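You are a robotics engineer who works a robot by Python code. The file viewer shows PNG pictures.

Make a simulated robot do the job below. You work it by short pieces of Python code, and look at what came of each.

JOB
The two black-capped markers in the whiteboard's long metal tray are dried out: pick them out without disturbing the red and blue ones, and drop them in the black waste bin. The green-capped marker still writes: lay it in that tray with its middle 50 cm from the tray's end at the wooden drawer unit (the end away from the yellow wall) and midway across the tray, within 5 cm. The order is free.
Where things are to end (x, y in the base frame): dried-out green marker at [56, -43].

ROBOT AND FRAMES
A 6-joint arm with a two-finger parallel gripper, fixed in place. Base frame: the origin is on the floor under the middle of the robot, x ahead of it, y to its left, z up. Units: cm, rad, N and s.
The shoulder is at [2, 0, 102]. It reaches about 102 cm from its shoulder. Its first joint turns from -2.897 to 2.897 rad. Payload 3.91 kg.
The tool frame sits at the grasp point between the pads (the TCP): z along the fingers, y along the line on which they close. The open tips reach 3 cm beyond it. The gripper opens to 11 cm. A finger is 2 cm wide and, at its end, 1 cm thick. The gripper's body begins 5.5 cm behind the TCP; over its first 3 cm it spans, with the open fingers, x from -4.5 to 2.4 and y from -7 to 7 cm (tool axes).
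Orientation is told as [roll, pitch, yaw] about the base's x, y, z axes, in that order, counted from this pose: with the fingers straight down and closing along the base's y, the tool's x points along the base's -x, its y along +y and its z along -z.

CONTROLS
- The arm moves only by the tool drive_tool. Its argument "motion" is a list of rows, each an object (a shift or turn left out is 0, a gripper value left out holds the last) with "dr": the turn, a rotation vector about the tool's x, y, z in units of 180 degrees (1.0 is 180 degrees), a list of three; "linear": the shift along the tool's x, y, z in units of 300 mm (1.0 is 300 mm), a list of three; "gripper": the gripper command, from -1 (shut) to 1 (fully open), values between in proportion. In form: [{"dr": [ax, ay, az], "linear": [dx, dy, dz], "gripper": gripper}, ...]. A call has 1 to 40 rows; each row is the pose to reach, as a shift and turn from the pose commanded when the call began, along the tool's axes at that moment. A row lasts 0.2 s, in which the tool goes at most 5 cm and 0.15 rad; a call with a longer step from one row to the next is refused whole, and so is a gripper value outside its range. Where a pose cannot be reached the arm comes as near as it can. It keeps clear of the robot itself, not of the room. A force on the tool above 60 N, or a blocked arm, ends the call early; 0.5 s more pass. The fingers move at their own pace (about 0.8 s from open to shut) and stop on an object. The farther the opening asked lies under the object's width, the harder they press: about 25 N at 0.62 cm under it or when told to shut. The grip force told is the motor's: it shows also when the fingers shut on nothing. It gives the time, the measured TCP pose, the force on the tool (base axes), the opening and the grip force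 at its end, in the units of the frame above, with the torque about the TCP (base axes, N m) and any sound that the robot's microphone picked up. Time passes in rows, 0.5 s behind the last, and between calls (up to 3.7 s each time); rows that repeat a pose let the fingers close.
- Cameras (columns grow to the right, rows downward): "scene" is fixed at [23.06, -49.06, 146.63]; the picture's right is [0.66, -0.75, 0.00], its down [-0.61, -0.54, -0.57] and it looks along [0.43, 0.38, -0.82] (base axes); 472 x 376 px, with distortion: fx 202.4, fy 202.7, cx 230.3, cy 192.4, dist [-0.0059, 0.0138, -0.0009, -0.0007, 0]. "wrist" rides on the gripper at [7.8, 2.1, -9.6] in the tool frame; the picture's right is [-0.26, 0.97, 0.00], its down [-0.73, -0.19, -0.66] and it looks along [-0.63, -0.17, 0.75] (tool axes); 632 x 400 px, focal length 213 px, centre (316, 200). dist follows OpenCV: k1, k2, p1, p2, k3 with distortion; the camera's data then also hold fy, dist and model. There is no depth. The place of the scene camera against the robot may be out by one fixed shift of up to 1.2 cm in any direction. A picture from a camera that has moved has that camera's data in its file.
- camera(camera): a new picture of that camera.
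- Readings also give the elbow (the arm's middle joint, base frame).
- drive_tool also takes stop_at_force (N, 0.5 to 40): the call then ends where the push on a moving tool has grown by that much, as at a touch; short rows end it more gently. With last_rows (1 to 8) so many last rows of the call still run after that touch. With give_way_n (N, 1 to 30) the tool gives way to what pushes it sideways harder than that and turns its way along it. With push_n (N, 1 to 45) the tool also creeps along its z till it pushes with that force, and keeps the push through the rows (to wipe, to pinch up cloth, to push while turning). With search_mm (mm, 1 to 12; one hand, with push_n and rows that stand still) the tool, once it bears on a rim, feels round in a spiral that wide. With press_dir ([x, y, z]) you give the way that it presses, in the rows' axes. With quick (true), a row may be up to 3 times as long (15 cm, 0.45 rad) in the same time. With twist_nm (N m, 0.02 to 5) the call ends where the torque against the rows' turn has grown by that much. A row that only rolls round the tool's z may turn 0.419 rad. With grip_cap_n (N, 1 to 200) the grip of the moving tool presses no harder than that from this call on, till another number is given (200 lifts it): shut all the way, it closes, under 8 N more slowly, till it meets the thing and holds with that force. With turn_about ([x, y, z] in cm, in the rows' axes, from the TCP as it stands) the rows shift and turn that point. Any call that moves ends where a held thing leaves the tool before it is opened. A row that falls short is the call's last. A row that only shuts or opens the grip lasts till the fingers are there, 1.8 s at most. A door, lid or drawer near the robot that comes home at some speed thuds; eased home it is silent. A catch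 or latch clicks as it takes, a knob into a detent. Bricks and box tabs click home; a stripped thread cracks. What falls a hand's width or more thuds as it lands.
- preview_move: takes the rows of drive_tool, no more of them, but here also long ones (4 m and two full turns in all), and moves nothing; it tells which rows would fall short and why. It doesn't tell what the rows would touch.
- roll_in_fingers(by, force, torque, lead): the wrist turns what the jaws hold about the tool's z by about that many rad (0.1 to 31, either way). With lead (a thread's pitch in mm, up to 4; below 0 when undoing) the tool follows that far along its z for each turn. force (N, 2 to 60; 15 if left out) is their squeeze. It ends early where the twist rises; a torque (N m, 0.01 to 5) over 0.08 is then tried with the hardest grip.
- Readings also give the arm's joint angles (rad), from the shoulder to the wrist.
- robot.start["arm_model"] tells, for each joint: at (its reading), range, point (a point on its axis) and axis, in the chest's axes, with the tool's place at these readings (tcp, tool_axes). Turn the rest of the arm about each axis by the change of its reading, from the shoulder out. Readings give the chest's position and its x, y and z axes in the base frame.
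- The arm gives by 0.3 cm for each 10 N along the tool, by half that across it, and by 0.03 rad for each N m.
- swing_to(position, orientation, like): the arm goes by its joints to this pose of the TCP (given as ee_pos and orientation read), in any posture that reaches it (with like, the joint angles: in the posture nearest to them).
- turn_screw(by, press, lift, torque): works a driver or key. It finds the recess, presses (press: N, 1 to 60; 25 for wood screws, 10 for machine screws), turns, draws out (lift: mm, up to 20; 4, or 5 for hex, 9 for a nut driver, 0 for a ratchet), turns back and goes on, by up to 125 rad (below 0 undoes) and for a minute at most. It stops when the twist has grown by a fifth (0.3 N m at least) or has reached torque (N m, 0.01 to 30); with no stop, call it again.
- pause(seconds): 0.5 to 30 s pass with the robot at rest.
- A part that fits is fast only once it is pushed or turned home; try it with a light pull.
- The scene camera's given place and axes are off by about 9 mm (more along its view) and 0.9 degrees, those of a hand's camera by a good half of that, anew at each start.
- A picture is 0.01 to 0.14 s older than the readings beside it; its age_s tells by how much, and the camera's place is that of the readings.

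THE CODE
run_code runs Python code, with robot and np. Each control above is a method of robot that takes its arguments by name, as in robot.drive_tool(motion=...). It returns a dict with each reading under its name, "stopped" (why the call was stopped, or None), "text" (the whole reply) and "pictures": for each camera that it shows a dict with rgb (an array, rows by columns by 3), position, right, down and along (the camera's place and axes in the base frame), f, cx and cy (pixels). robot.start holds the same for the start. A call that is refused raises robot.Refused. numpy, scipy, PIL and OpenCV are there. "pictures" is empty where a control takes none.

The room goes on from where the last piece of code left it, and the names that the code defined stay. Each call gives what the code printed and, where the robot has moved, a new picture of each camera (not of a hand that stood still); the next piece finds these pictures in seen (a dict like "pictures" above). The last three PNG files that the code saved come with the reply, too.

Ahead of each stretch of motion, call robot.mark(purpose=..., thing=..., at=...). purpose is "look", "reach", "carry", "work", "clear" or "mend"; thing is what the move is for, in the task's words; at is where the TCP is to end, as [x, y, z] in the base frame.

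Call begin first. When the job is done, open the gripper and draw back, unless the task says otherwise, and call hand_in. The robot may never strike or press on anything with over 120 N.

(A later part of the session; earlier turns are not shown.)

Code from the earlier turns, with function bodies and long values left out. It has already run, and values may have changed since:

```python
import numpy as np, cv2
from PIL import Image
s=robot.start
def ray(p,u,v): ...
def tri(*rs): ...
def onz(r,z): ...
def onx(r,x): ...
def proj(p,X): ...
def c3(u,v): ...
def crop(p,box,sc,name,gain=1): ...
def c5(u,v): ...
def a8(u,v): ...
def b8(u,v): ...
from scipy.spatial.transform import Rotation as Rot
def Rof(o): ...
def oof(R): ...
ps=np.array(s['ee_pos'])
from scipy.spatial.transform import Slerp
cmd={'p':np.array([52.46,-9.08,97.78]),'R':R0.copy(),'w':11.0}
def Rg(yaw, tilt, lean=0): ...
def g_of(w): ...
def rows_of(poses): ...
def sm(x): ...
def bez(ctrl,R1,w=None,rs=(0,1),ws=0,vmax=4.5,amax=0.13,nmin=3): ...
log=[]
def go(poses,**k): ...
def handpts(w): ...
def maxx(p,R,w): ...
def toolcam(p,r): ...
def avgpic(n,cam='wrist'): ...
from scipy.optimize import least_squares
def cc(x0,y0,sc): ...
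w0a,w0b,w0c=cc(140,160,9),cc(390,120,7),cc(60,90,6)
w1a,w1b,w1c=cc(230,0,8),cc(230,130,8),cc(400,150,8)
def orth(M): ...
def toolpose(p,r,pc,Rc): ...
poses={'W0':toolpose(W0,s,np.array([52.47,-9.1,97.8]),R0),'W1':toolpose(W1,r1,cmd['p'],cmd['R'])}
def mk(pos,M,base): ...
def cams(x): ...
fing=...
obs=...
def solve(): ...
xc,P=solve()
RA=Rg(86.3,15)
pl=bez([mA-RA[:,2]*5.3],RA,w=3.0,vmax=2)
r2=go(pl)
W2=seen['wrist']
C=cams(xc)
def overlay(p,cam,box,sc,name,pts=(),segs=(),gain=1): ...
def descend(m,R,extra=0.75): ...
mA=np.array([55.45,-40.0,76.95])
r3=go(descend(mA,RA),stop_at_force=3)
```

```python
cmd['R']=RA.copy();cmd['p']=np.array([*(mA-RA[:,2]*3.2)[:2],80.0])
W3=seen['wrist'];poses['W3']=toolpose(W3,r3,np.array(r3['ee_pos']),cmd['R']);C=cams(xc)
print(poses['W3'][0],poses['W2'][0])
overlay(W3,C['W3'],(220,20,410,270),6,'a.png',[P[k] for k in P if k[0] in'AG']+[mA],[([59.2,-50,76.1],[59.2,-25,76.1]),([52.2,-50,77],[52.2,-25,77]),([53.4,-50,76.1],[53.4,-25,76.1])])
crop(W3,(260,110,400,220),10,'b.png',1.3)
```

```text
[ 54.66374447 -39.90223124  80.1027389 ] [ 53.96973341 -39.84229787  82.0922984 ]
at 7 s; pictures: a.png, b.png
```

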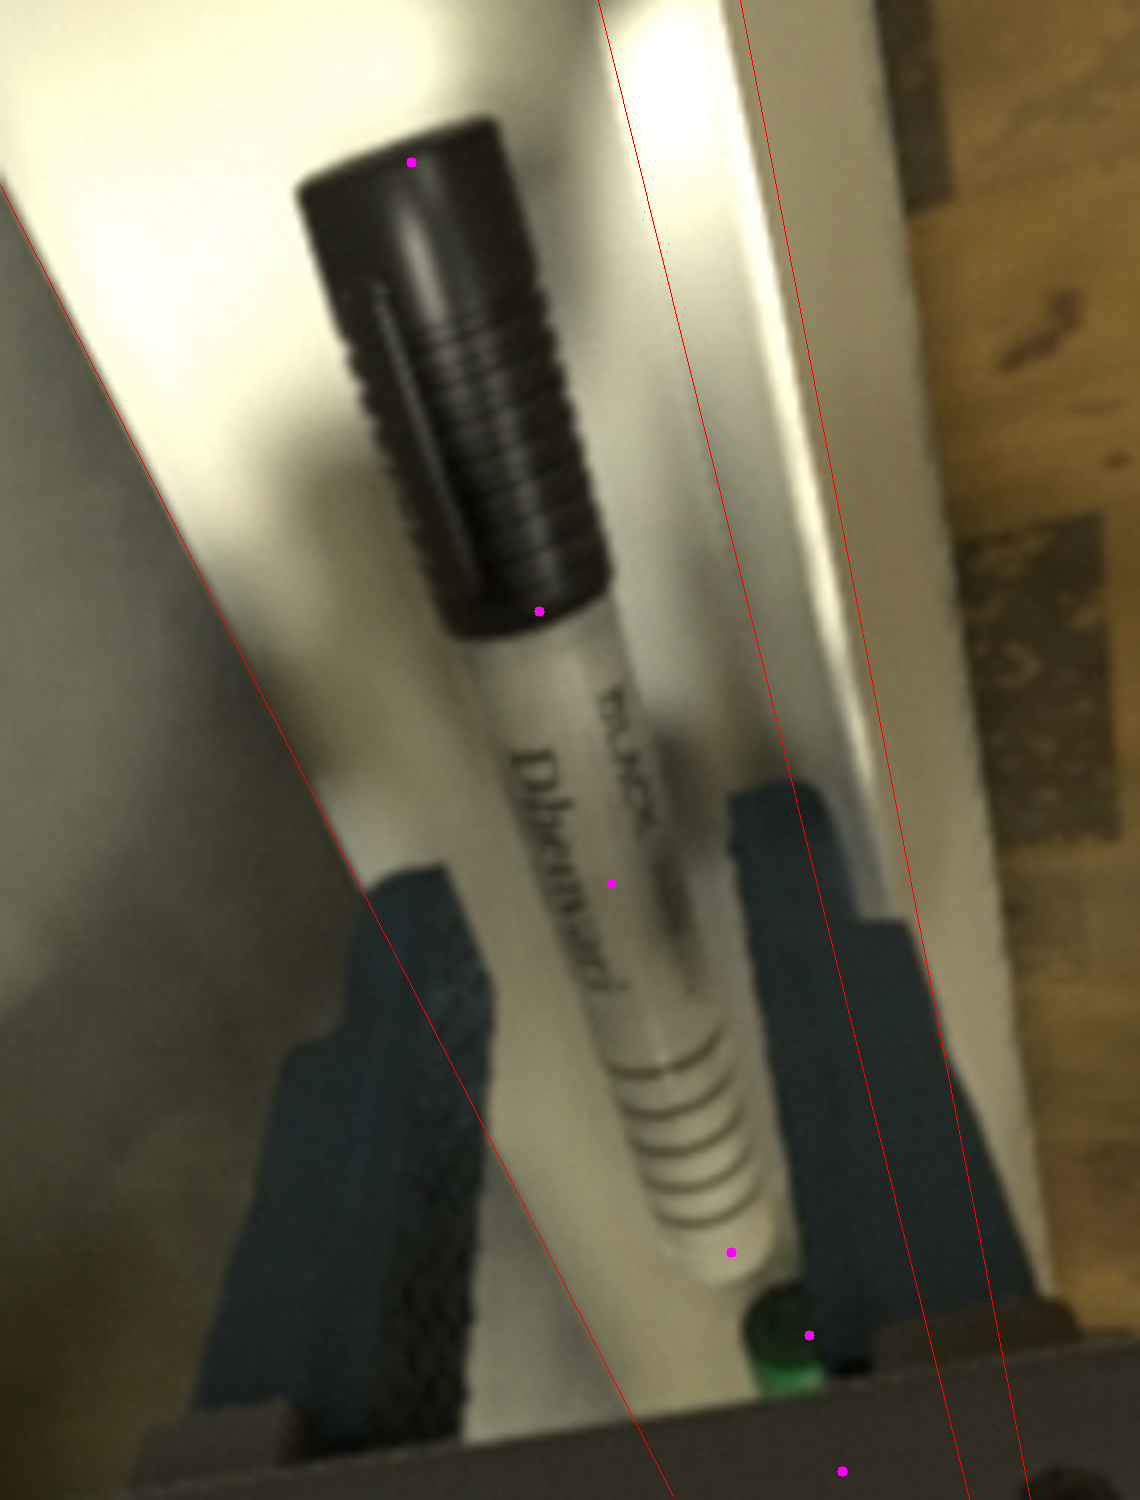

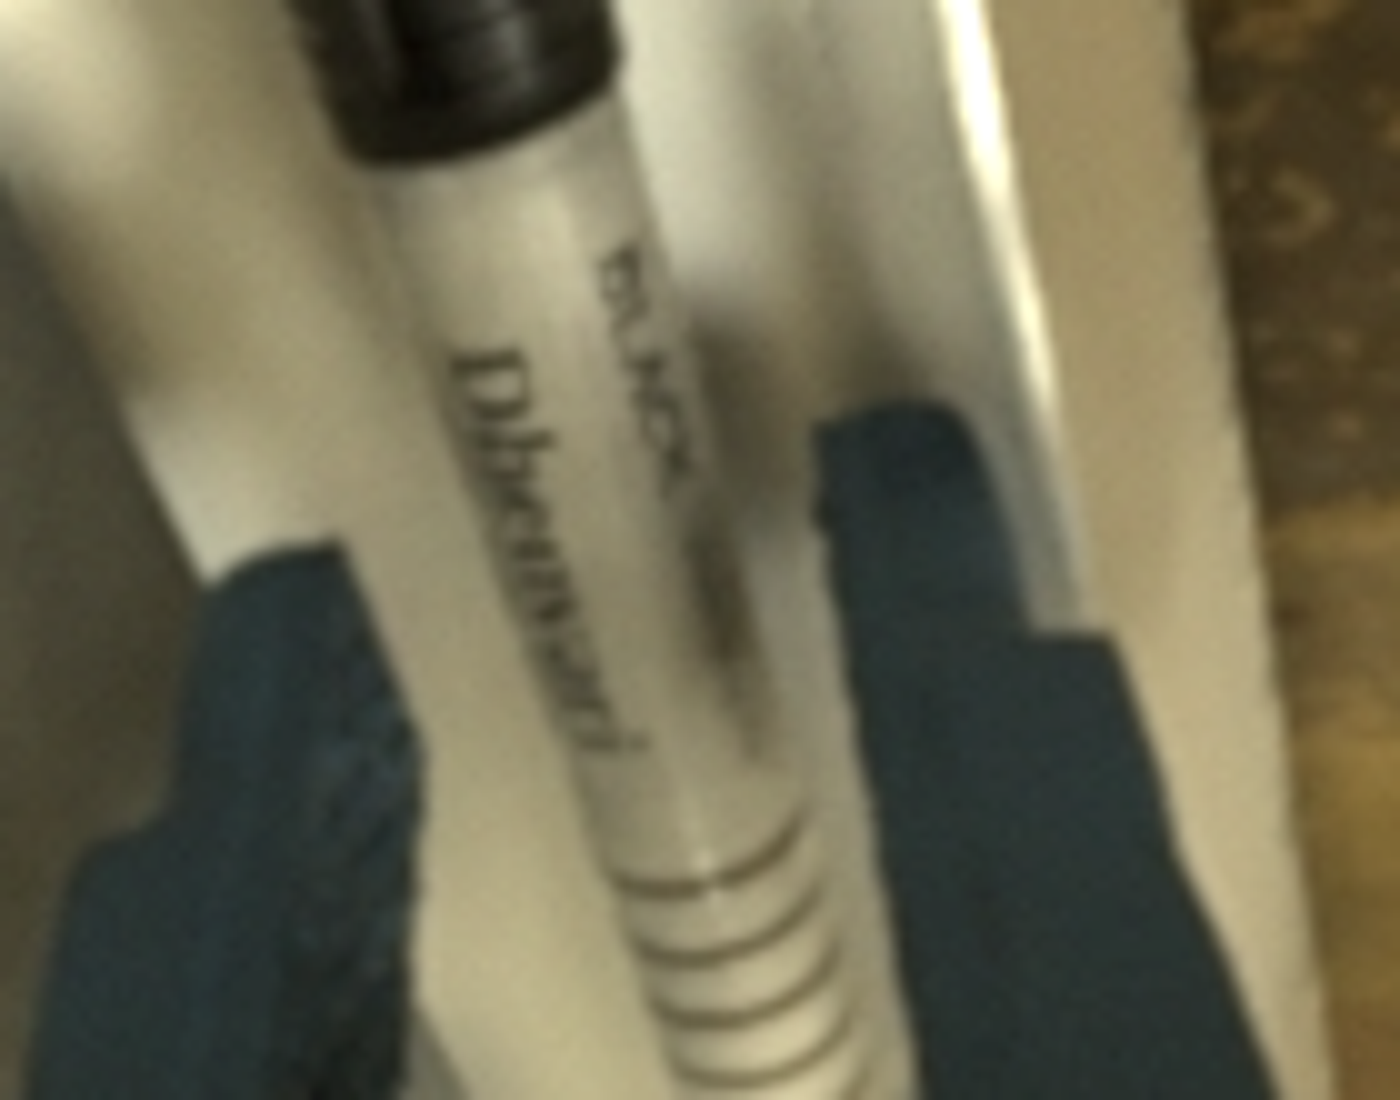

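```python
w2,w3=cc(220,10,6),cc(220,20,6)
obs['Acap'].update(W2=w2(403,186),W3=w3(396,154));obs['Abd'].update(W2=w2(518,591),W3=w3(529,602));obs['Aend'].update(W2=w2(705,1208),W3=w3(726,1250))
obs['Gcap'].update(W2=w2(768,1283))
obs['f1'].update(W2=w2(1087,565),W3=w3(1100,512));obs['f2'].update(W2=w2(1108,880),W3=w3(1120,833));obs['f3'].update(W2=w2(941,253),W3=w3(953,203));obs['f4'].update(W2=w2(1033,383),W3=w3(1046,332))
fing+=[(1,-1.5,w3(444,863)),(-1,-1.5,w3(496,992)),(1,1.5,w3(728,796))]
xc,P=solve();C=cams(xc)
def dia(cam,X,a,b): return sum(np.linalg.norm(np.cross(X-ray(cam,*q)[0],ray(cam,*q)[1])) for q in (a,b))
print('cap',dia(C['W3'],P['Abd'],w3(444,625),w3(614,578)),'body',dia(C['W3'],P['Abd']+[0,.4,0],w3(462,665),w3(615,620)))
mid=(P['Acap']+P['Aend'])/2
print('marker in tool',poses['W3'][1].T@(mid-poses['W3'][0]))
```

```text
[-2.020e-01 -4.130e-01  4.900e-01 -1.000e-03  1.000e-03  0.000e+00
  5.220e-01 -8.300e-01  2.930e-01 -6.000e-03 -1.000e-03  1.000e-03
  9.080e-01  2.941e+00  5.195e+00 -5.505e+00 -7.268e+00] rms 0.84 2.8
f1 [ 50.19 -13.78  -0.  ] [0.15 0.16 0.1 ]
f2 [ 5.024e+01  1.050e+01 -2.000e-02] [0.16 0.19 0.1 ]
f3 [ 5.668e+01 -3.303e+01 -1.000e-02] [0.14 0.14 0.1 ]
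f4 [ 5.245e+01 -2.505e+01  2.000e-02] [0.14 0.15 0.1 ]
Acap [ 54.99 -46.88  77.  ] [0.06 0.03 0.16]
Abd [ 55.22 -43.25  77.  ] [0.06 0.04 0.15]
Aend [ 55.84 -33.28  76.67] [0.06 0.07 0.14]
Gcap [ 55.05 -31.69  76.91] [0.06 0.08 0.15]
Gbd [ 55.16 -27.84  77.01] [0.08 0.09 0.16]
cap 1.6916594130090745 body 1.5605190599167724
marker in tool [0.1262283  0.12602506 3.35023829]
at 7 s; pictures: none, as the robot has not moved
```

```python
p0=cmd['p'].copy()
pl=[(p0,RA,2.2)]+[(p0-np.array([0,0,0.125*(i+1)]),RA,None) for i in range(8)]
r4=go(pl,stop_at_force=3)
W4=r4['pictures']['wrist'];crop(W4,(260,110,400,220),10,'b.png',1.3)
```

```text
time: 9.7
ee_pos: [54.66, -39.96, 79.57]
orientation: [-0.263, -0.001, 1.508]
ft_force: [0.1, 0.9, 0.2]
moment: [0.03, 0.01, -0.01]
width: 2.17
grasp_force: 0.0
joint angles: [0.696, 0.988, 0.0, 1.295, 0.253, 0.661, -2.389]
elbow: [27.7, -21.66, 127.9]
joints allow a turn about the tool's z of: [5.411, -0.524]
chest position: [-0.05, -0.05, 102.0]
chest axes: [[1.0, 0.0, 0.0], [0.0, 1.0, 0.0], [0.0, 0.0, 1.0]]
stopped in row 9: the force on the tool changed by as much as was asked; the commanded pose now lies on the row's line, as far along as the tool got
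cmd [ 54.66 -39.96  79.57] [-2.630e-01 -1.000e-03  1.508e+00]
Traceback (most recent call last):
  File "code14", line 5, in <module>
    W4=r4['pictures']['wrist'];crop(W4,(260,110,400,220),10,'b.png',1.3)
       ~~~~~~~~~~~~~~^^^^^^^^^
KeyError: 'wrist'
at 10 s; pictures: scene, wrist
```

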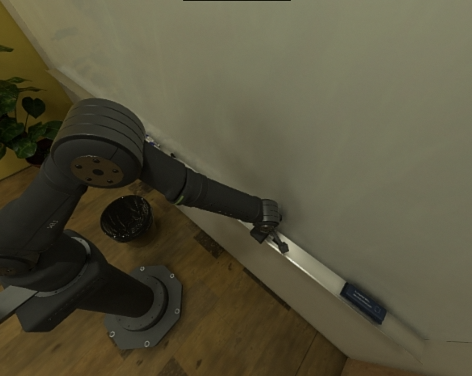

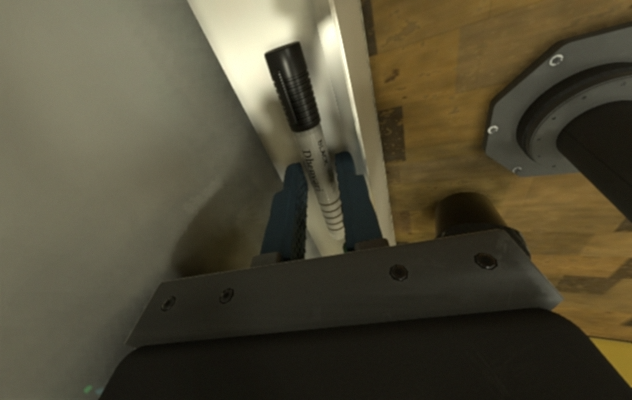

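```python
W4=seen['wrist']
cmd['R']=RA.copy();cmd['p']=np.array([p0[0],p0[1],79.52])
p1=cmd['p']-np.array([0,0,0.1])
r5=go([(cmd['p']-np.array([0,0,0.03]),RA,0),(cmd['p']-np.array([0,0,0.07]),RA,0),(p1,RA,0),(p1,RA,0)],grip_cap_n=12)
W5=robot.camera(camera='wrist')['pictures']['wrist']
crop(W4,(240,30,400,260),5,'a.png',1.3);crop(W5,(240,30,400,260),5,'b.png',1.3)
```

```text
time: 11.2
ee_pos: [54.5, -39.88, 79.53]
orientation: [-0.267, 0.001, 1.508]
ft_force: [0.2, -0.1, 2.1]
moment: [0.04, 0.0, 0.0]
width: 1.61
grasp_force: 12.3
joint angles: [0.696, 0.984, 0.0, 1.3, 0.258, 0.656, -2.395]
elbow: [27.7, -21.66, 127.9]
joints allow a turn about the tool's z of: [5.411, -0.524]
chest position: [-0.05, -0.05, 102.0]
chest axes: [[1.0, 0.0, 0.0001], [0.0, 1.0, 0.0], [-0.0001, 0.0, 1.0]]
cmd [ 54.62 -39.95  79.42] [-0.262  0.     1.506]
at 11 s; pictures: scene, wrist, a.png, b.png
```

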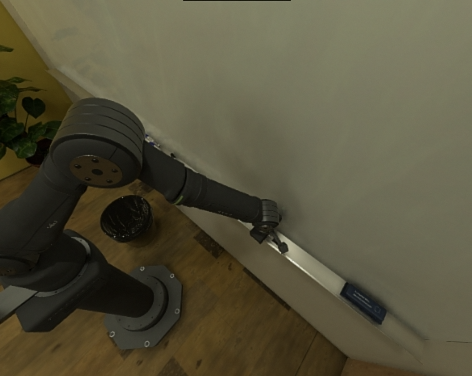

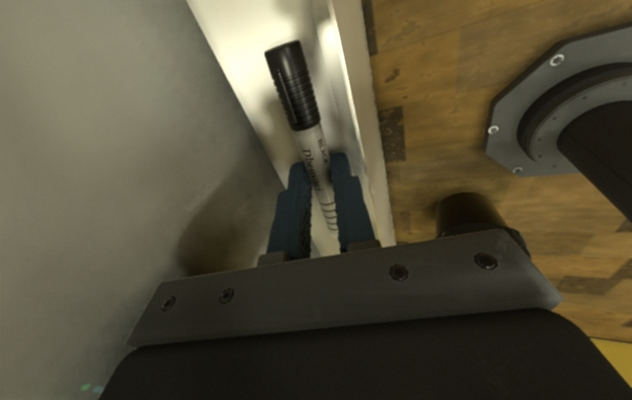

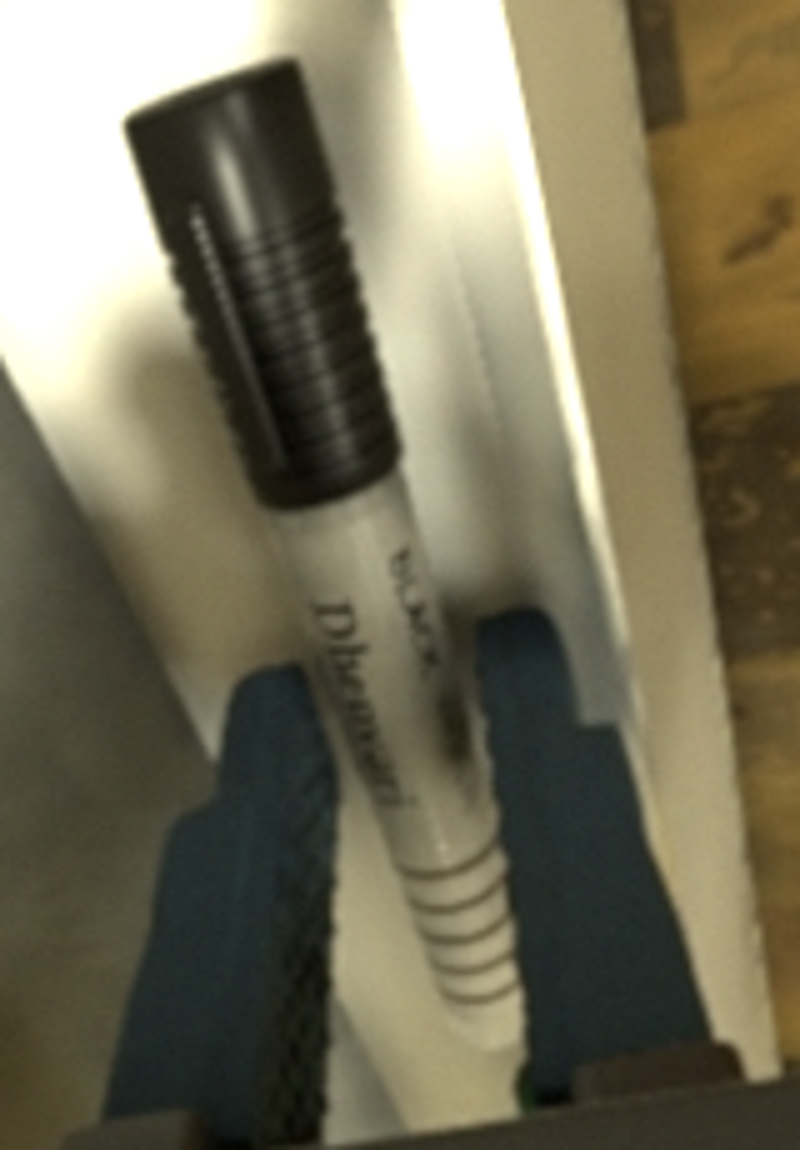

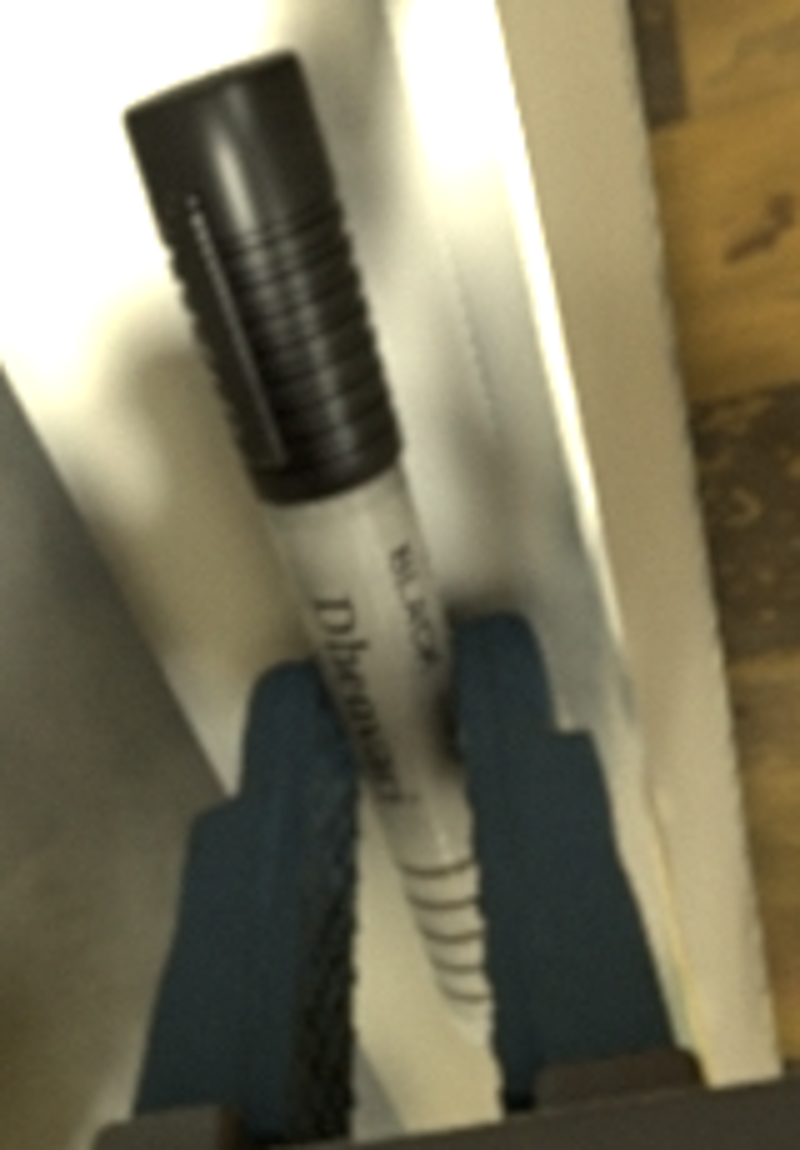

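```python
s14=cc(85,180,14)
rimobs=[('S',s14(*q)) for q in [(525,245),(798,262),(287,745),(415,793),(537,790),(228,560),(330,365),(660,222),(890,420),(780,622)]]+[('W1',w1c(*q)) for q in [(710,580),(765,592),(560,578),(460,600),(828,635)]]
baseobs=[('S',s14(*q)) for q in [(1008,720),(960,850),(860,925),(750,945),(650,925)]]+[('W1',w1c(*q)) for q in [(310,325),(400,268),(510,247),(600,255),(665,288)]]
def rb(x):
    return [np.linalg.norm(onz(ray(C[k],*q),x[2])[:2]-x[:2])-x[3] for k,q in rimobs]+[np.linalg.norm(onz(ray(C[k],*q),0)[:2]-x[:2])-x[4] for k,q in baseobs]
o=least_squares(rb,[25,44,30,15,12]);print(o.x.round(1),o.fun.round(1))
binc=o.x
robot.mark(purpose='carry',thing='black-capped marker',at=[round(binc[0],1),round(binc[1],1),round(binc[2]+6,1)])
r6=go(bez([cmd['p']-RA[:,2]*7],RA,vmax=2.2))
```

```text
[25.7 43.1 30.1 14.7 11.4] [-0.1 -0.   0.6  0.6  0.6 -0.1 -0.2  0.1  0.1 -1.   0.3  0.1  0.3 -0.1
 -1.2  0.2  0.6  0.3 -0.2 -0.1  0.2 -0.1 -0.3 -0.2 -0.3]
time: 12.7
ee_pos: [52.65, -39.98, 86.23]
orientation: [-0.266, 0.003, 1.507]
ft_force: [0.5, 0.5, 0.3]
moment: [0.0, 0.0, 0.01]
width: 1.61
grasp_force: 12.0
joint angles: [0.717, 0.852, 0.0, 1.349, 0.237, 0.742, -2.384]
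elbow: [24.51, -19.6, 132.01]
joints allow a turn about the tool's z of: [5.411, -0.524]
chest position: [-0.05, -0.05, 102.0]
chest axes: [[1.0, 0.0, 0.0], [0.0, 1.0, 0.0], [0.0, 0.0, 1.0]]
cmd [ 52.82 -39.83  86.18] [-0.262  0.     1.506]
at 13 s; pictures: scene, wrist
```

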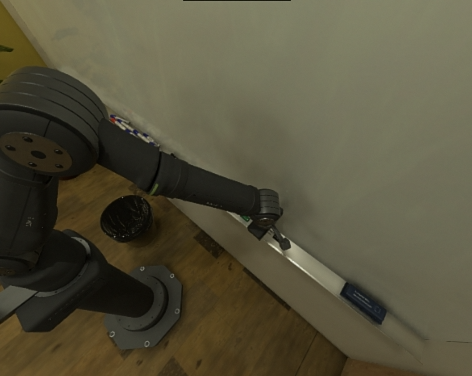

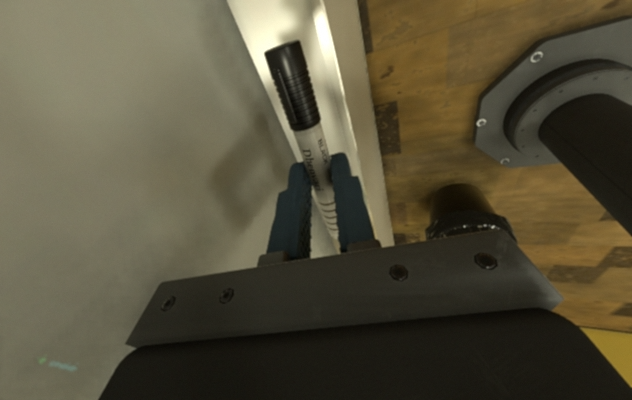

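```python
am=s['arm_model'];q0=np.array(am['at']);PT=np.array(am['point'])+[0,0,102];AX=np.array(am['axis'])
def fk(q):
    R=np.eye(3);t=np.zeros(3);pts=[]
    for i in range(7):
        pts.append(R@PT[i]+t)
        if i==2: continue
        Ri=Rot.from_rotvec(AX[i]/np.linalg.norm(AX[i])*(q[i]-q0[i])).as_matrix()
        t=t+R@(PT[i]-Ri@PT[i]);R=R@Ri
    return R@(np.array(am['tcp'])+[0,0,102])+t,R@orth(np.array(am['tool_axes']).T),pts
def ik(p,R,q):
    def e(q):
        a,B,_=fk(q);return np.r_[a-p,30*Rot.from_matrix(B@R.T).as_rotvec(),q[2]]
    return least_squares(e,q).x
def check(pl,step=2):
    q=np.array(log[-1]['joint angles'])
    for i,(p,R,w) in enumerate(pl):
        q=ik(p,R,q);H=p+handpts(3.5)@R.T;lo=H[(H[:,2]<80)]
        if i%step==0 or i==len(pl)-1: print(i,p.round(1),q.round(2),'elbow',fk(q)[2][3].round(0),'maxx',H[:,0].max().round(1),'low maxx',lo[:,0].max().round(1) if len(lo) else None)
np.set_printoptions(suppress=True)
Rbin=Rg(75,0);pbin=np.array([25.7,43.1,35.])
pl=bez([(44,-30,90),(46,15,90),(26,43,72),pbin],Rbin,rs=(0.1,0.6),vmax=4.6)
check(pl);print(robot.preview_move(motion=rows_of(pl))['text'])
```

```text
0 [ 52.1 -38.9  86.5] [ 0.71  0.83  0.    1.38  0.24  0.73 -2.38] elbow [ 24. -19. 133.] maxx 56.1 low maxx None
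2 [ 49.3 -32.3  87.6] [ 0.65  0.7   0.    1.59  0.24  0.64 -2.34] elbow [ 22. -15. 136.] maxx 53.2 low maxx None
4 [ 47.1 -23.7  87.9] [ 0.53  0.59  0.    1.79  0.2   0.56 -2.18] elbow [ 20. -10. 139.] maxx 51.2 low maxx None
6 [ 45.3 -14.9  87.3] [ 0.36  0.52  0.    1.92  0.11  0.5  -1.92] elbow [ 19.  -6. 140.] maxx 49.7 low maxx None
8 [43.4 -6.2 86.1] [ 0.15  0.5   0.    2.01  0.02  0.47 -1.6 ] elbow [ 19.  -3. 140.] maxx 48.2 low maxx None
10 [41.4  2.3 84.1] [-0.07  0.52  0.    2.05 -0.05  0.46 -1.28] elbow [ 20.   1. 140.] maxx 46.6 low maxx None
12 [39.3 10.5 81.3] [-0.29  0.6  -0.    2.05 -0.06  0.44 -1.01] elbow [ 22.   6. 138.] maxx 44.8 low maxx 42.3
14 [36.9 18.3 77.5] [-0.49  0.71  0.    2.   -0.03  0.41 -0.81] elbow [ 24.  12. 136.] maxx 42.7 low maxx 40.3
16 [34.4 25.5 72.8] [-0.67  0.86 -0.    1.92  0.    0.36 -0.64] elbow [ 25.  18. 132.] maxx 40.3 low maxx 40.3
18 [31.8 31.7 66.9] [-0.82  1.02 -0.    1.81  0.    0.31 -0.49] elbow [ 25.  25. 126.] maxx 37.7 low maxx 37.7
20 [29.4 36.8 60. ] [-0.93  1.2   0.    1.67  0.    0.27 -0.38] elbow [ 25.  31. 120.] maxx 35.4 low maxx 35.4
22 [27.4 40.4 52. ] [-1.01  1.4   0.    1.49  0.    0.25 -0.3 ] elbow [ 24.  35. 112.] maxx 33.4 low maxx 33.4
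24 [26.2 42.5 43.4] [-1.05  1.61  0.    1.29  0.    0.25 -0.26] elbow [ 23.  37. 103.] maxx 32.1 low maxx 32.1
26 [25.7 43.1 36.2] [-1.07  1.78 -0.    1.1   0.    0.26 -0.24] elbow [22. 37. 96.] maxx 31.7 low maxx 31.7
27 [25.7 43.1 35. ] [-1.07  1.81 -0.    1.06  0.    0.27 -0.24] elbow [22. 36. 95.] maxx 31.6 low maxx 31.6
every row is in reach
at 13 s; pictures: scene, wrist
```

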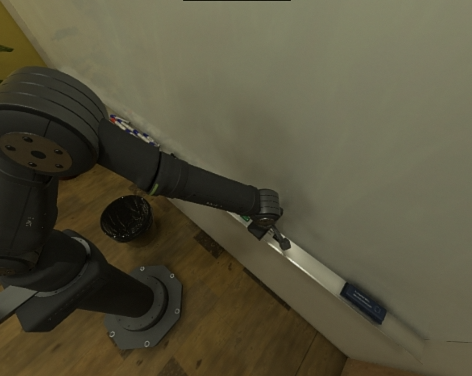

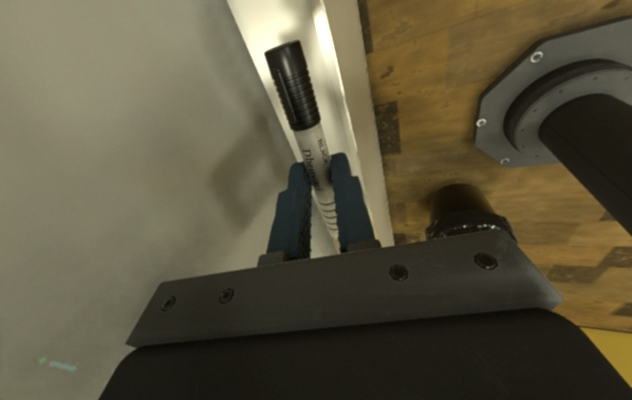

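```python
r7=go(pl)
```

```text
time: 18.7
ee_pos: [25.76, 42.97, 34.72]
orientation: [-0.003, -0.002, 1.307]
ft_force: [0.2, -0.8, 0.4]
moment: [0.01, 0.07, 0.02]
width: 1.61
grasp_force: 12.2
joint angles: [-1.066, 1.817, 0.0, 1.061, -0.007, 0.26, -0.232]
elbow: [22.11, 36.2, 94.5]
joints allow a turn about the tool's z of: [3.142, -2.793]
chest position: [-0.05, -0.05, 102.0]
chest axes: [[1.0, 0.0, 0.0], [0.0, 1.0, 0.0], [0.0, 0.0, 1.0]]
cmd [25.7 43.1 35. ] [0.    0.    1.309]
at 19 s; pictures: scene, wrist
```

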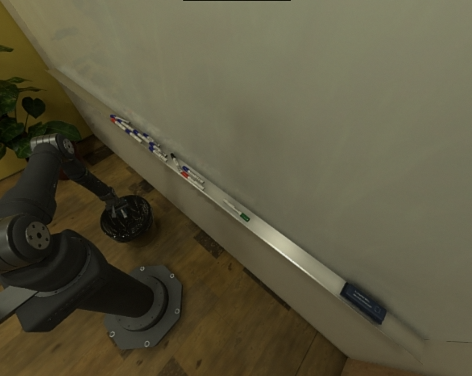

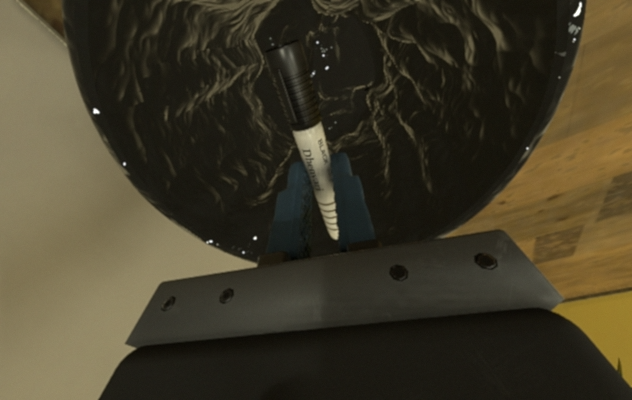

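```python
robot.mark(purpose='clear',thing='black-capped marker',at=pbin.tolist())
r8=go([(cmd['p'],cmd['R'],3.2)])
S2=avgpic(4,'scene')
crop(S2,(95,100,215,200),12,'a.png',1.4)
for k,q in {'Bcap':c5(1225,358),'Bbd':c5(1096,348),'Bend':c5(722,320),'blue cap':c5(785,403),'red cap':c5(695,321),'n1':c5(1210,168),'n2':c5(1305,224),'n3':c5(1640,238)}.items():
    print(k,onz(ray(C['W0'],*q),76.95).round(2))
for k,q in {'Bcap':a8(574,434),'Bbd':a8(591,463),'Bend':a8(650,575)}.items(): print(k,onz(ray(C['S'],*q),76.95).round(2))
print('Gend',onz(ray(C['W0'],*w0c(1235,268)),76.9).round(2))
print('tray end',onz(ray(C['S'],*b8(982,917)),77).round(1),onz(ray(C['S'],*b8(995,748)),76.1).round(1),onx(ray(C['S'],*b8(1010,715)),59.2).round(1),onx(ray(C['S'],*b8(1300,738)),59.2).round(1))
```

```text
time: 19.3
ee_pos: [25.67, 42.83, 34.86]
orientation: [-0.003, -0.002, 1.307]
ft_force: [-1.1, -0.1, -0.5]
mean force: [0.26, -0.15, -0.26]
moment: [0.01, 0.01, 0.01]
width: 3.2
grasp_force: 0.0
joint angles: [-1.066, 1.815, 0.0, 1.063, -0.007, 0.26, -0.232]
elbow: [21.9, 36.08, 94.93]
joints allow a turn about the tool's z of: [3.142, -2.793]
chest position: [-0.05, -0.05, 102.0]
chest axes: [[1.0, 0.0, 0.0], [0.0, 1.0, 0.0], [0.0, 0.0, 1.0]]
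heard: thud
cmd [25.7 43.1 35. ] [0.    0.    1.309]
Bcap [58.42 18.82 76.95]
Bbd [57.32 15.6  76.95]
Bend [54.24  6.48 76.95]
blue cap [56.66  8.28 76.95]
red cap [54.09  5.84 76.95]
n1 [53.89 16.86 76.95]
n2 [55.68 19.45 76.95]
n3 [58.06 27.24 76.95]
Bcap [58.   18.3  76.95]
Bbd [57.13 15.65 76.95]
Bend [53.76  6.34 76.95]
Gend [ 55.77 -17.96  76.9 ]
tray end [ 52.6 -91.9  77. ] [ 58.3 -91.8  76.1] [ 59.2 -91.4  77.1] [ 59.2 -91.5  87. ]
at 20 s; pictures: scene, wrist, a.png
```

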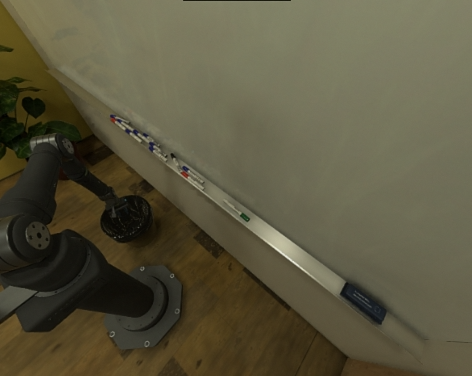

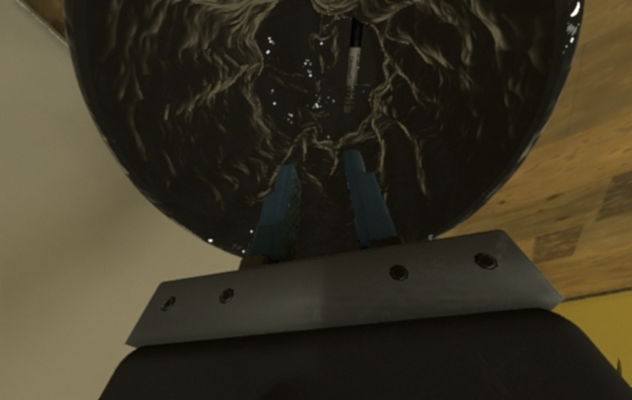

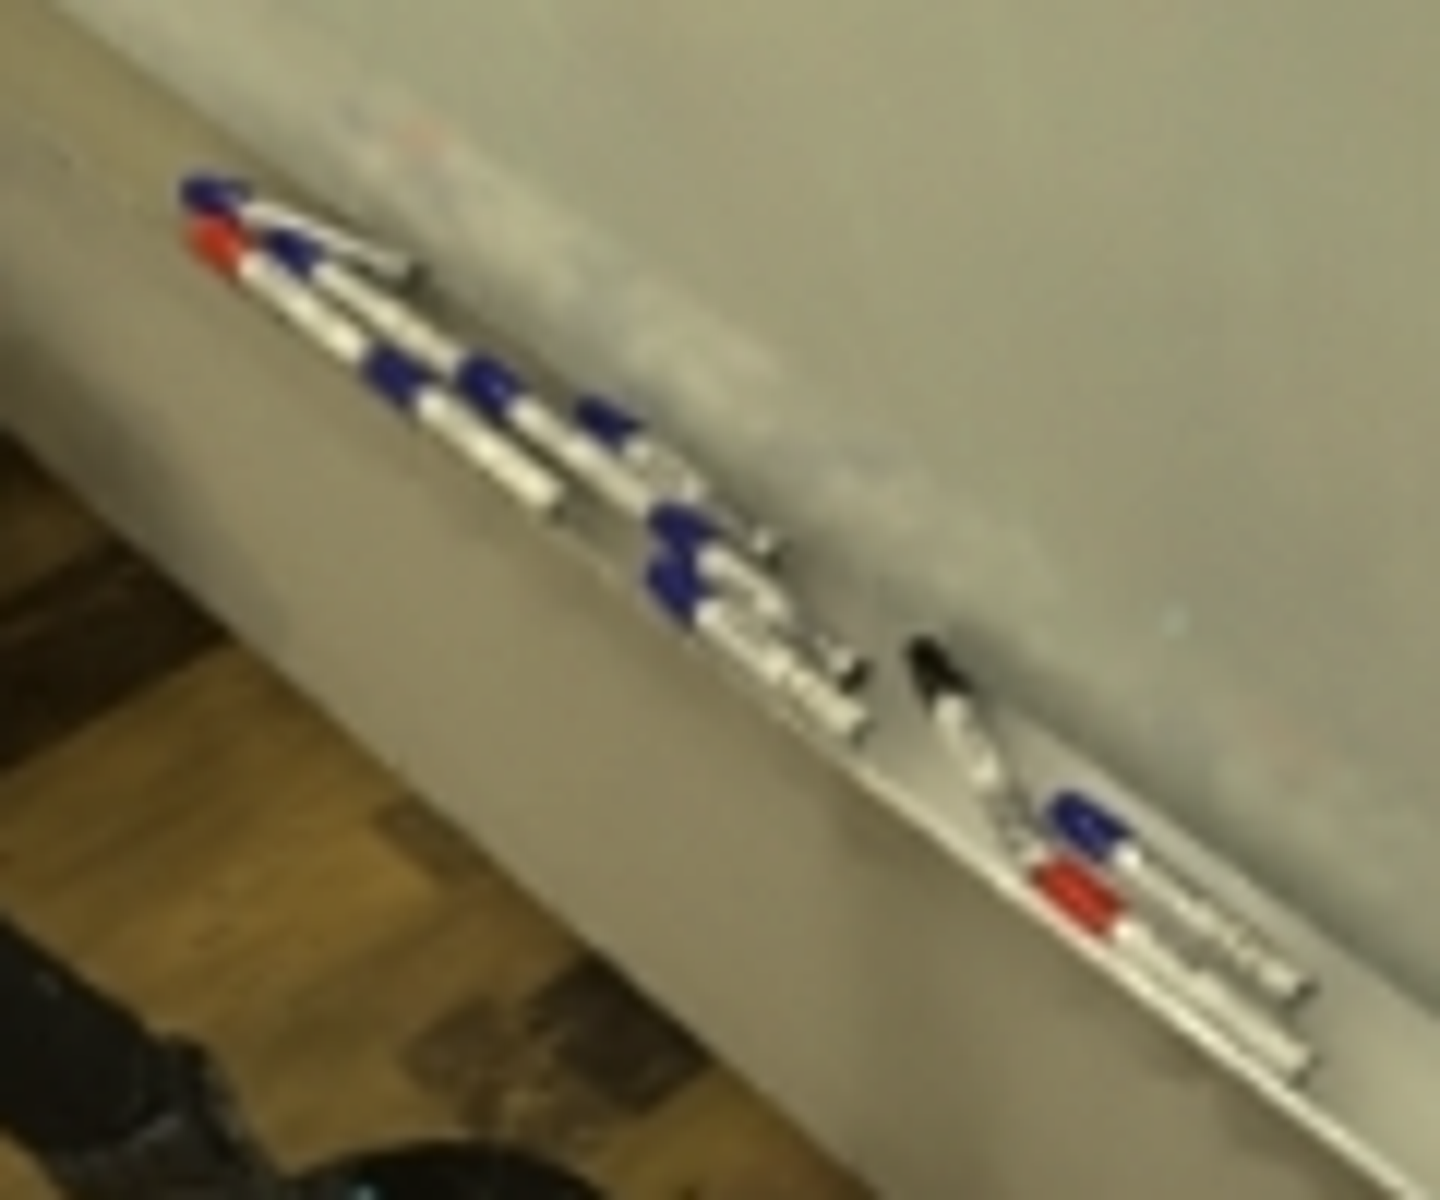

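```python
b12=cc(145,75,12)
print('bump',[(onx(ray(C['S'],*b12(*q)),x)-ps).round(1) for q in((715,658),(745,680),(748,735)) for x in (56.9,)])
Be=np.array([54.24,6.48,76.88]);Bc=np.array([58.42,18.82,76.88]);uB=(Bc-Be)/np.linalg.norm(Bc-Be)
mB=(Be+Bc)/2-uB*1.7;RB=Rg(71.3,18)
def bodyx(p,R): return max((p+R@np.array([sx*2.4,-5.2,z]))[0] for sx in(-1,1) for z in(-5.5,-10))
print(mB,bodyx(mB-RB[:,2]*2.75,RB),'A was',bodyx(np.array([54.62,-40,79.5]),RA))
pl=bez([(26,43,62),(34,22,97),mB-RB[:,2]*16,mB-RB[:,2]*5.8],RB,w=2.4,ws=.5,rs=(0.4,0.95),vmax=4.6)
check(pl,1);print(robot.preview_move(motion=rows_of(pl))['text'])
```

```text
bump [array([ 4.5, -0.7,  8.8]), array([ 4.5, -1.8,  8.7]), array([ 4.5, -1.7,  6.9])]
[55.78459028 11.03986701 76.88      ] 58.82367549488526 A was 58.36668475339043
0 [25.7 43.1 36.2] [-1.07  1.78 -0.    1.1   0.    0.26 -0.24] elbow [22. 37. 96.] maxx 31.7 low maxx 31.7
1 [25.8 42.9 39. ] [-1.06  1.71 -0.    1.17  0.    0.25 -0.24] elbow [22. 37. 99.] maxx 31.7 low maxx 31.7
2 [26.1 42.4 43.4] [-1.05  1.61  0.    1.29  0.    0.24 -0.25] elbow [ 23.  37. 103.] maxx 32.0 low maxx 32.0
3 [26.5 41.6 47.8] [-1.04  1.5   0.    1.4   0.    0.24 -0.27] elbow [ 23.  36. 108.] maxx 32.4 low maxx 32.4
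4 [27.  40.5 52.1] [-1.02  1.4  -0.    1.5   0.    0.24 -0.29] elbow [ 23.  35. 112.] maxx 32.9 low maxx 32.9
5 [27.6 39.3 56.3] [-0.99  1.3   0.    1.59  0.    0.26 -0.32] elbow [ 24.  33. 116.] maxx 33.6 low maxx 33.6
6 [28.5 37.8 60.5] [-0.96  1.19  0.    1.67  0.    0.28 -0.35] elbow [ 24.  31. 120.] maxx 34.4 low maxx 34.4
7 [29.4 36.1 64.5] [-0.92  1.09  0.    1.74  0.    0.31 -0.39] elbow [ 24.  29. 124.] maxx 35.4 low maxx 35.4
8 [30.5 34.3 68.4] [-0.88  0.99 -0.    1.8  -0.04  0.35 -0.38] elbow [ 23.  26. 128.] maxx 36.4 low maxx 36.4
9 [31.8 32.4 72.2] [-0.84  0.89 -0.    1.85 -0.1   0.39 -0.36] elbow [ 22.  23. 131.] maxx 37.5 low maxx 37.5
10 [33.4 30.2 75.9] [-0.8   0.8   0.    1.89 -0.16  0.43 -0.35] elbow [ 21.  20. 134.] maxx 38.9 low maxx 36.7
11 [35.1 27.9 79.3] [-0.75  0.71 -0.    1.92 -0.22  0.47 -0.35] elbow [ 20.  17. 136.] maxx 40.4 low maxx 38.5
12 [37.1 25.4 82.4] [-0.69  0.63 -0.    1.94 -0.26  0.51 -0.36] elbow [ 19.  14. 138.] maxx 42.2 low maxx 40.4
13 [39.5 22.8 85.1] [-0.62  0.56 -0.    1.94 -0.3   0.55 -0.4 ] elbow [ 18.  12. 139.] maxx 44.3 low maxx None
14 [42.3 20.  87.2] [-0.54  0.53 -0.    1.92 -0.33  0.57 -0.45] elbow [ 18.  10. 140.] maxx 46.8 low maxx None
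15 [45.5 17.2 88.4] [-0.46  0.52  0.    1.89 -0.35  0.57 -0.52] elbow [ 18.   8. 140.] maxx 49.8 low maxx None
16 [49.  14.5 88. ] [-0.38  0.56  0.    1.84 -0.37  0.54 -0.57] elbow [ 20.   7. 139.] maxx 53.2 low maxx None
17 [52.2 12.5 85.8] [-0.32  0.64  0.    1.79 -0.4   0.49 -0.59] elbow [ 24.   7. 137.] maxx 56.3 low maxx None
18 [53.7 11.8 83.5] [-0.29  0.7  -0.    1.76 -0.42  0.46 -0.59] elbow [ 26.   7. 136.] maxx 57.7 low maxx 52.4
19 [54.1 11.6 82.4] [-0.29  0.73  0.    1.75 -0.43  0.44 -0.58] elbow [ 27.   7. 135.] maxx 58.1 low maxx 53.7
every row is in reach
at 20 s; pictures: scene, wrist
```

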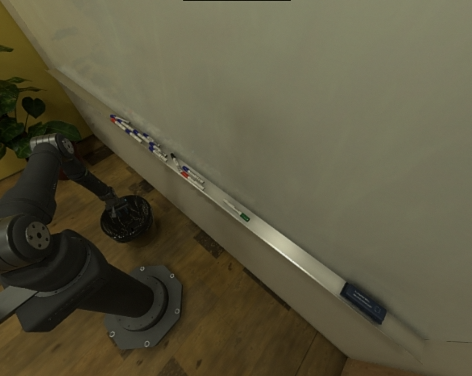

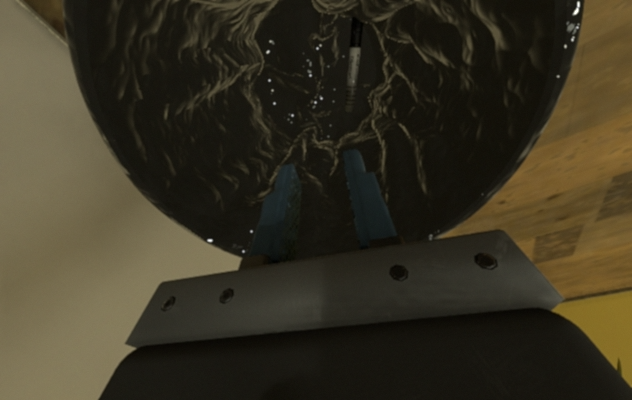

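```python
pl=bez([(26,43,62),(34,22,97),mB-RB[:,2]*16,mB-RB[:,2]*6.3],RB,w=2.4,ws=.5,rs=(0.4,0.95),vmax=4.4)
robot.mark(purpose='reach',thing='second black-capped marker',at=(mB-RB[:,2]*2.75).round(1).tolist())
r9=go(pl)
rr=robot.camera(camera='wrist');W6=rr['pictures']['wrist'];print(rr['text'])
poses['W6']=toolpose(W6,r9,cmd['p'],cmd['R']);C=cams(xc)
overlay(W6,C['W6'],(200,0,440,265),6,'a.png',[Be,Bc,mB],[([59.2,0,76.1],[59.2,30,76.1])],gain=1.2)
```

```text
time: 25.0
ee_pos: [54.0, 11.63, 82.67]
orientation: [-0.317, -0.002, 1.243]
ft_force: [0.4, -0.8, 1.0]
moment: [0.0, 0.0, -0.02]
width: 2.4
grasp_force: 0.2
joint angles: [-0.288, 0.724, 0.0, 1.752, -0.438, 0.44, -0.576]
elbow: [26.72, 7.32, 135.58]
joints allow a turn about the tool's z of: [3.491, -2.443]
chest position: [-0.05, -0.05, 102.0]
chest axes: [[1.0, 0.0, 0.0], [0.0, 1.0, 0.0], [0.0, 0.0, 1.0]]
cmd [53.94 11.66 82.87] [-0.314  0.     1.244]
taken
at 25 s; pictures: scene, wrist, a.png
```

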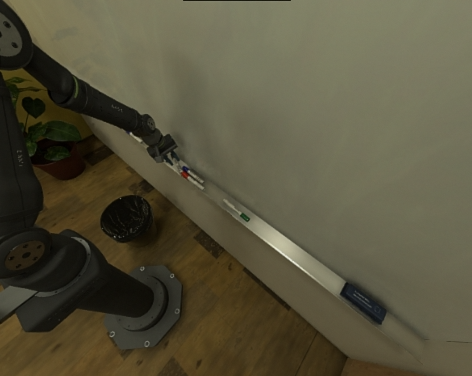

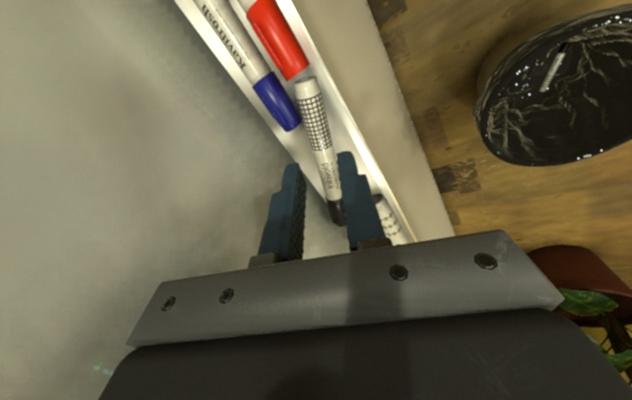

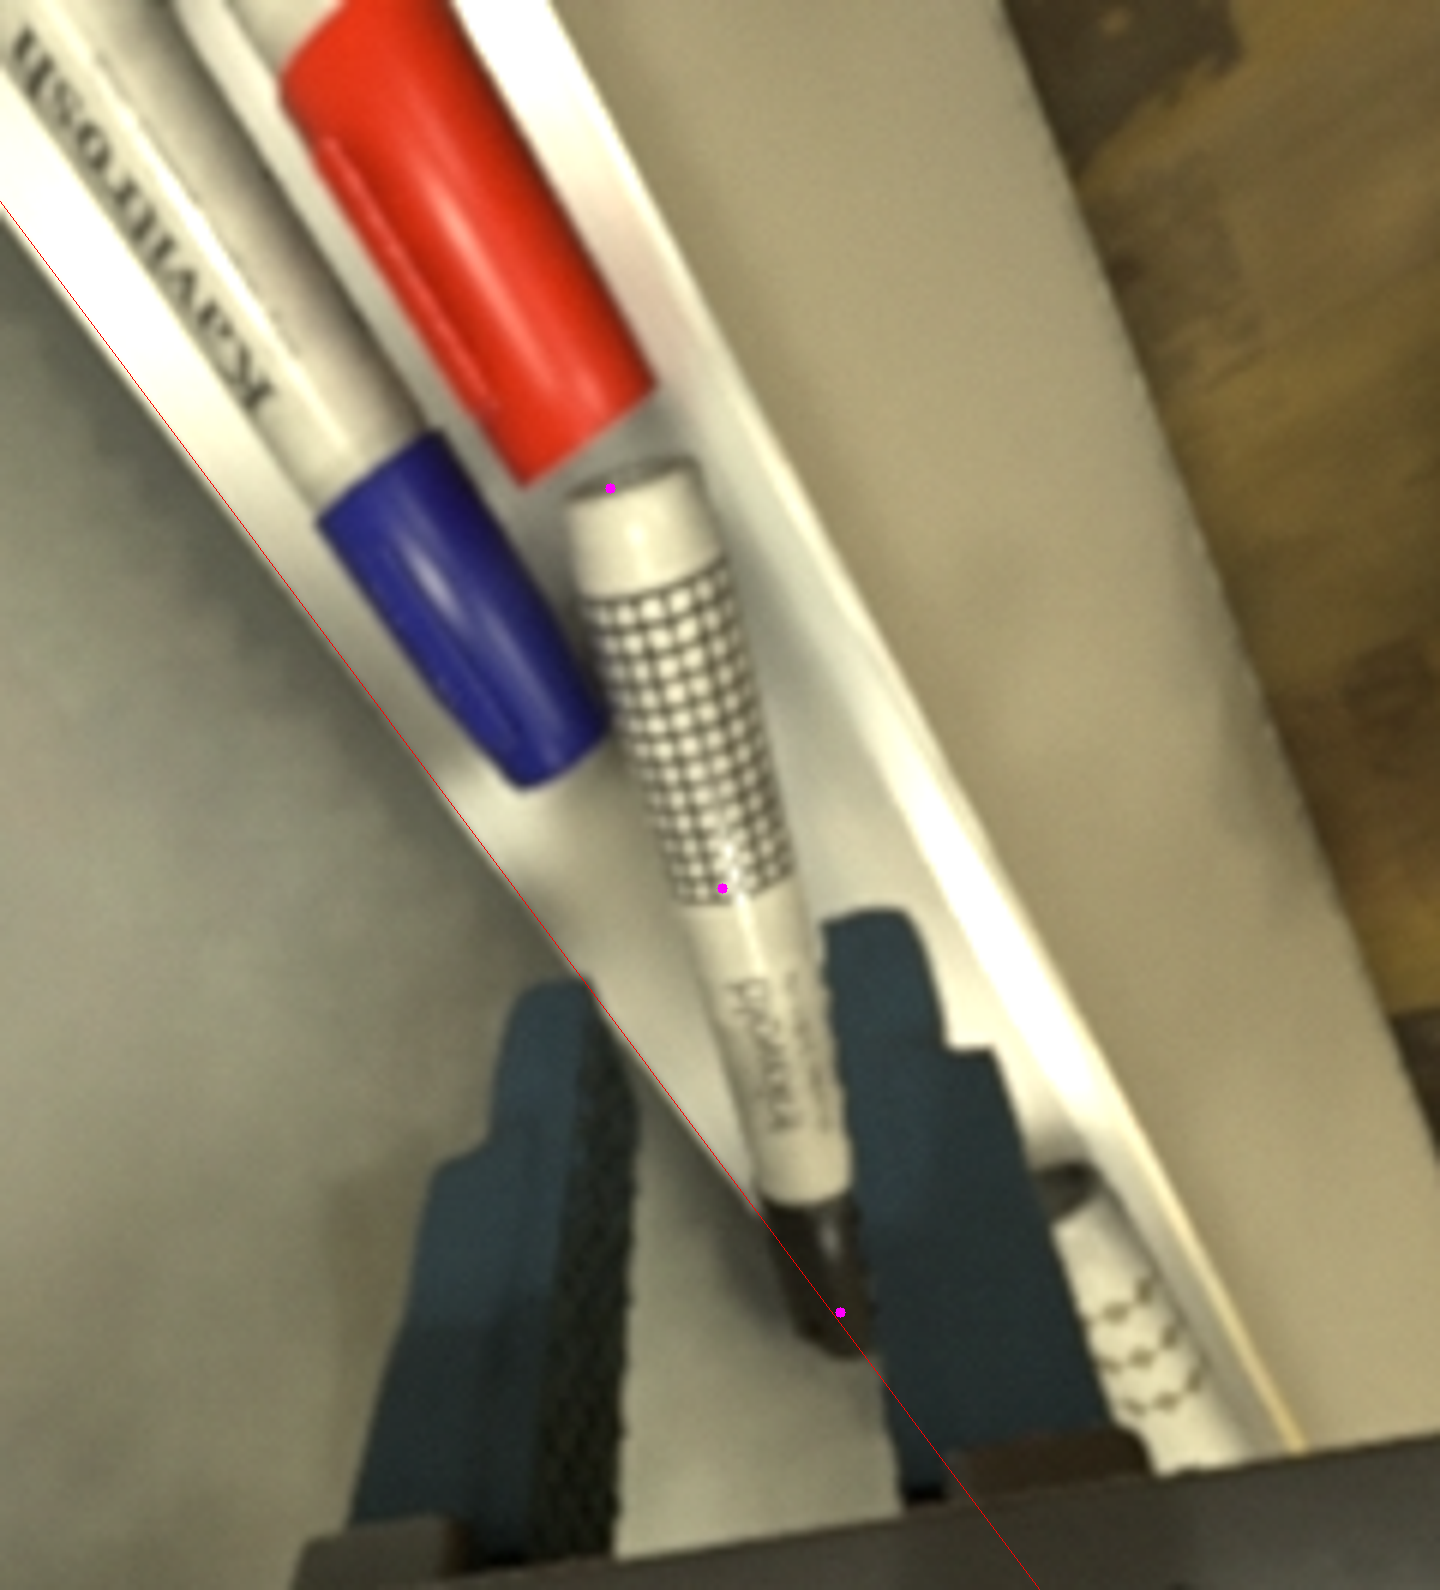

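```python
w6=cc(200,0,6);print(poses['W6'][0])
edges=[((567,505),(702,470)),((582,600),(725,555)),((680,900),(795,872)),((760,1185),(855,1175)),((808,1335),(880,1325))]
Q=[]
for a,b in edges:
    ra,rb_=ray(C['W6'],*w6(*a)),ray(C['W6'],*w6(*b));d=ra[1]+rb_[1];X=onz((ra[0],d/np.linalg.norm(d)),76.9);Q.append(X)
    print(X.round(2),round(dia(C['W6'],X,w6(*a),w6(*b)),2))
Q=np.array(Q);k=np.polyfit(Q[:,1],Q[:,0],1);print('yaw',90-np.degrees(np.arctan(k[0])),'x at 11.1',np.polyval(k,11.1))
print('blue cap',onz(ray(C['W6'],*w6(563,755)),76.9).round(2),'red',onz(ray(C['W6'],*w6(590,435)),76.9).round(2),'wall',onz(ray(C['W6'],*w6(0,218)),76.1).round(2),onz(ray(C['W6'],*w6(450,820)),76.1).round(2))
```

```text
[53.95490665 11.62159909 82.73548396]
[53.99  6.61 76.9 ] 1.47
[54.34  7.45 76.9 ] 1.65
[55.56 11.1  76.9 ] 1.53
[57.36 15.93 76.9 ] 1.48
[58.58 19.23 76.9 ] 1.25
yaw 70.09910983002533 x at 11.1 55.61555329213594
blue cap [56.64  8.6  76.9 ] red [54.12  5.97 76.9 ] wall [59.35  0.7  76.1 ] [59.39  8.75 76.1 ]
at 25 s; pictures: none, as the robot has not moved
```

```python
mB=np.array([55.66,11.2,76.88]);RB=Rg(70.2,17.3);print(bodyx(mB-RB[:,2]*2.8,RB))
plB=descend(mB,RB,extra=1.0)
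r10=go(plB,stop_at_force=3)
W7=robot.camera(camera='wrist')['pictures']['wrist'];crop(W7,(220,30,420,265),6,'a.png',1.2)
print('tip centre',np.array(r10['ee_pos'])+RB[:,2]*3)
```

```text
58.82192190807034
time: 28.1
ee_pos: [54.89, 11.52, 79.5]
orientation: [-0.308, 0.006, 1.22]
ft_force: [-0.4, 0.0, 0.9]
moment: [-0.02, 0.07, -0.05]
width: 2.42
grasp_force: 0.0
joint angles: [-0.281, 0.803, 0.0, 1.716, -0.463, 0.414, -0.534]
elbow: [28.86, 7.9, 133.56]
joints allow a turn about the tool's z of: [3.491, -2.443]
chest position: [-0.05, -0.05, 102.0]
chest axes: [[1.0, 0.0, 0.0], [0.0, 1.0, 0.0], [0.0, 0.0, 1.0]]
stopped in row 13: the force on the tool changed by as much as was asked; the commanded pose now lies on the row's line, as far along as the tool got
cmd [54.89 11.52 79.5 ] [-0.308  0.006  1.22 ]
tip centre [55.7293829  11.21780356 76.6357176 ]
at 28 s; pictures: scene, wrist, a.png
```

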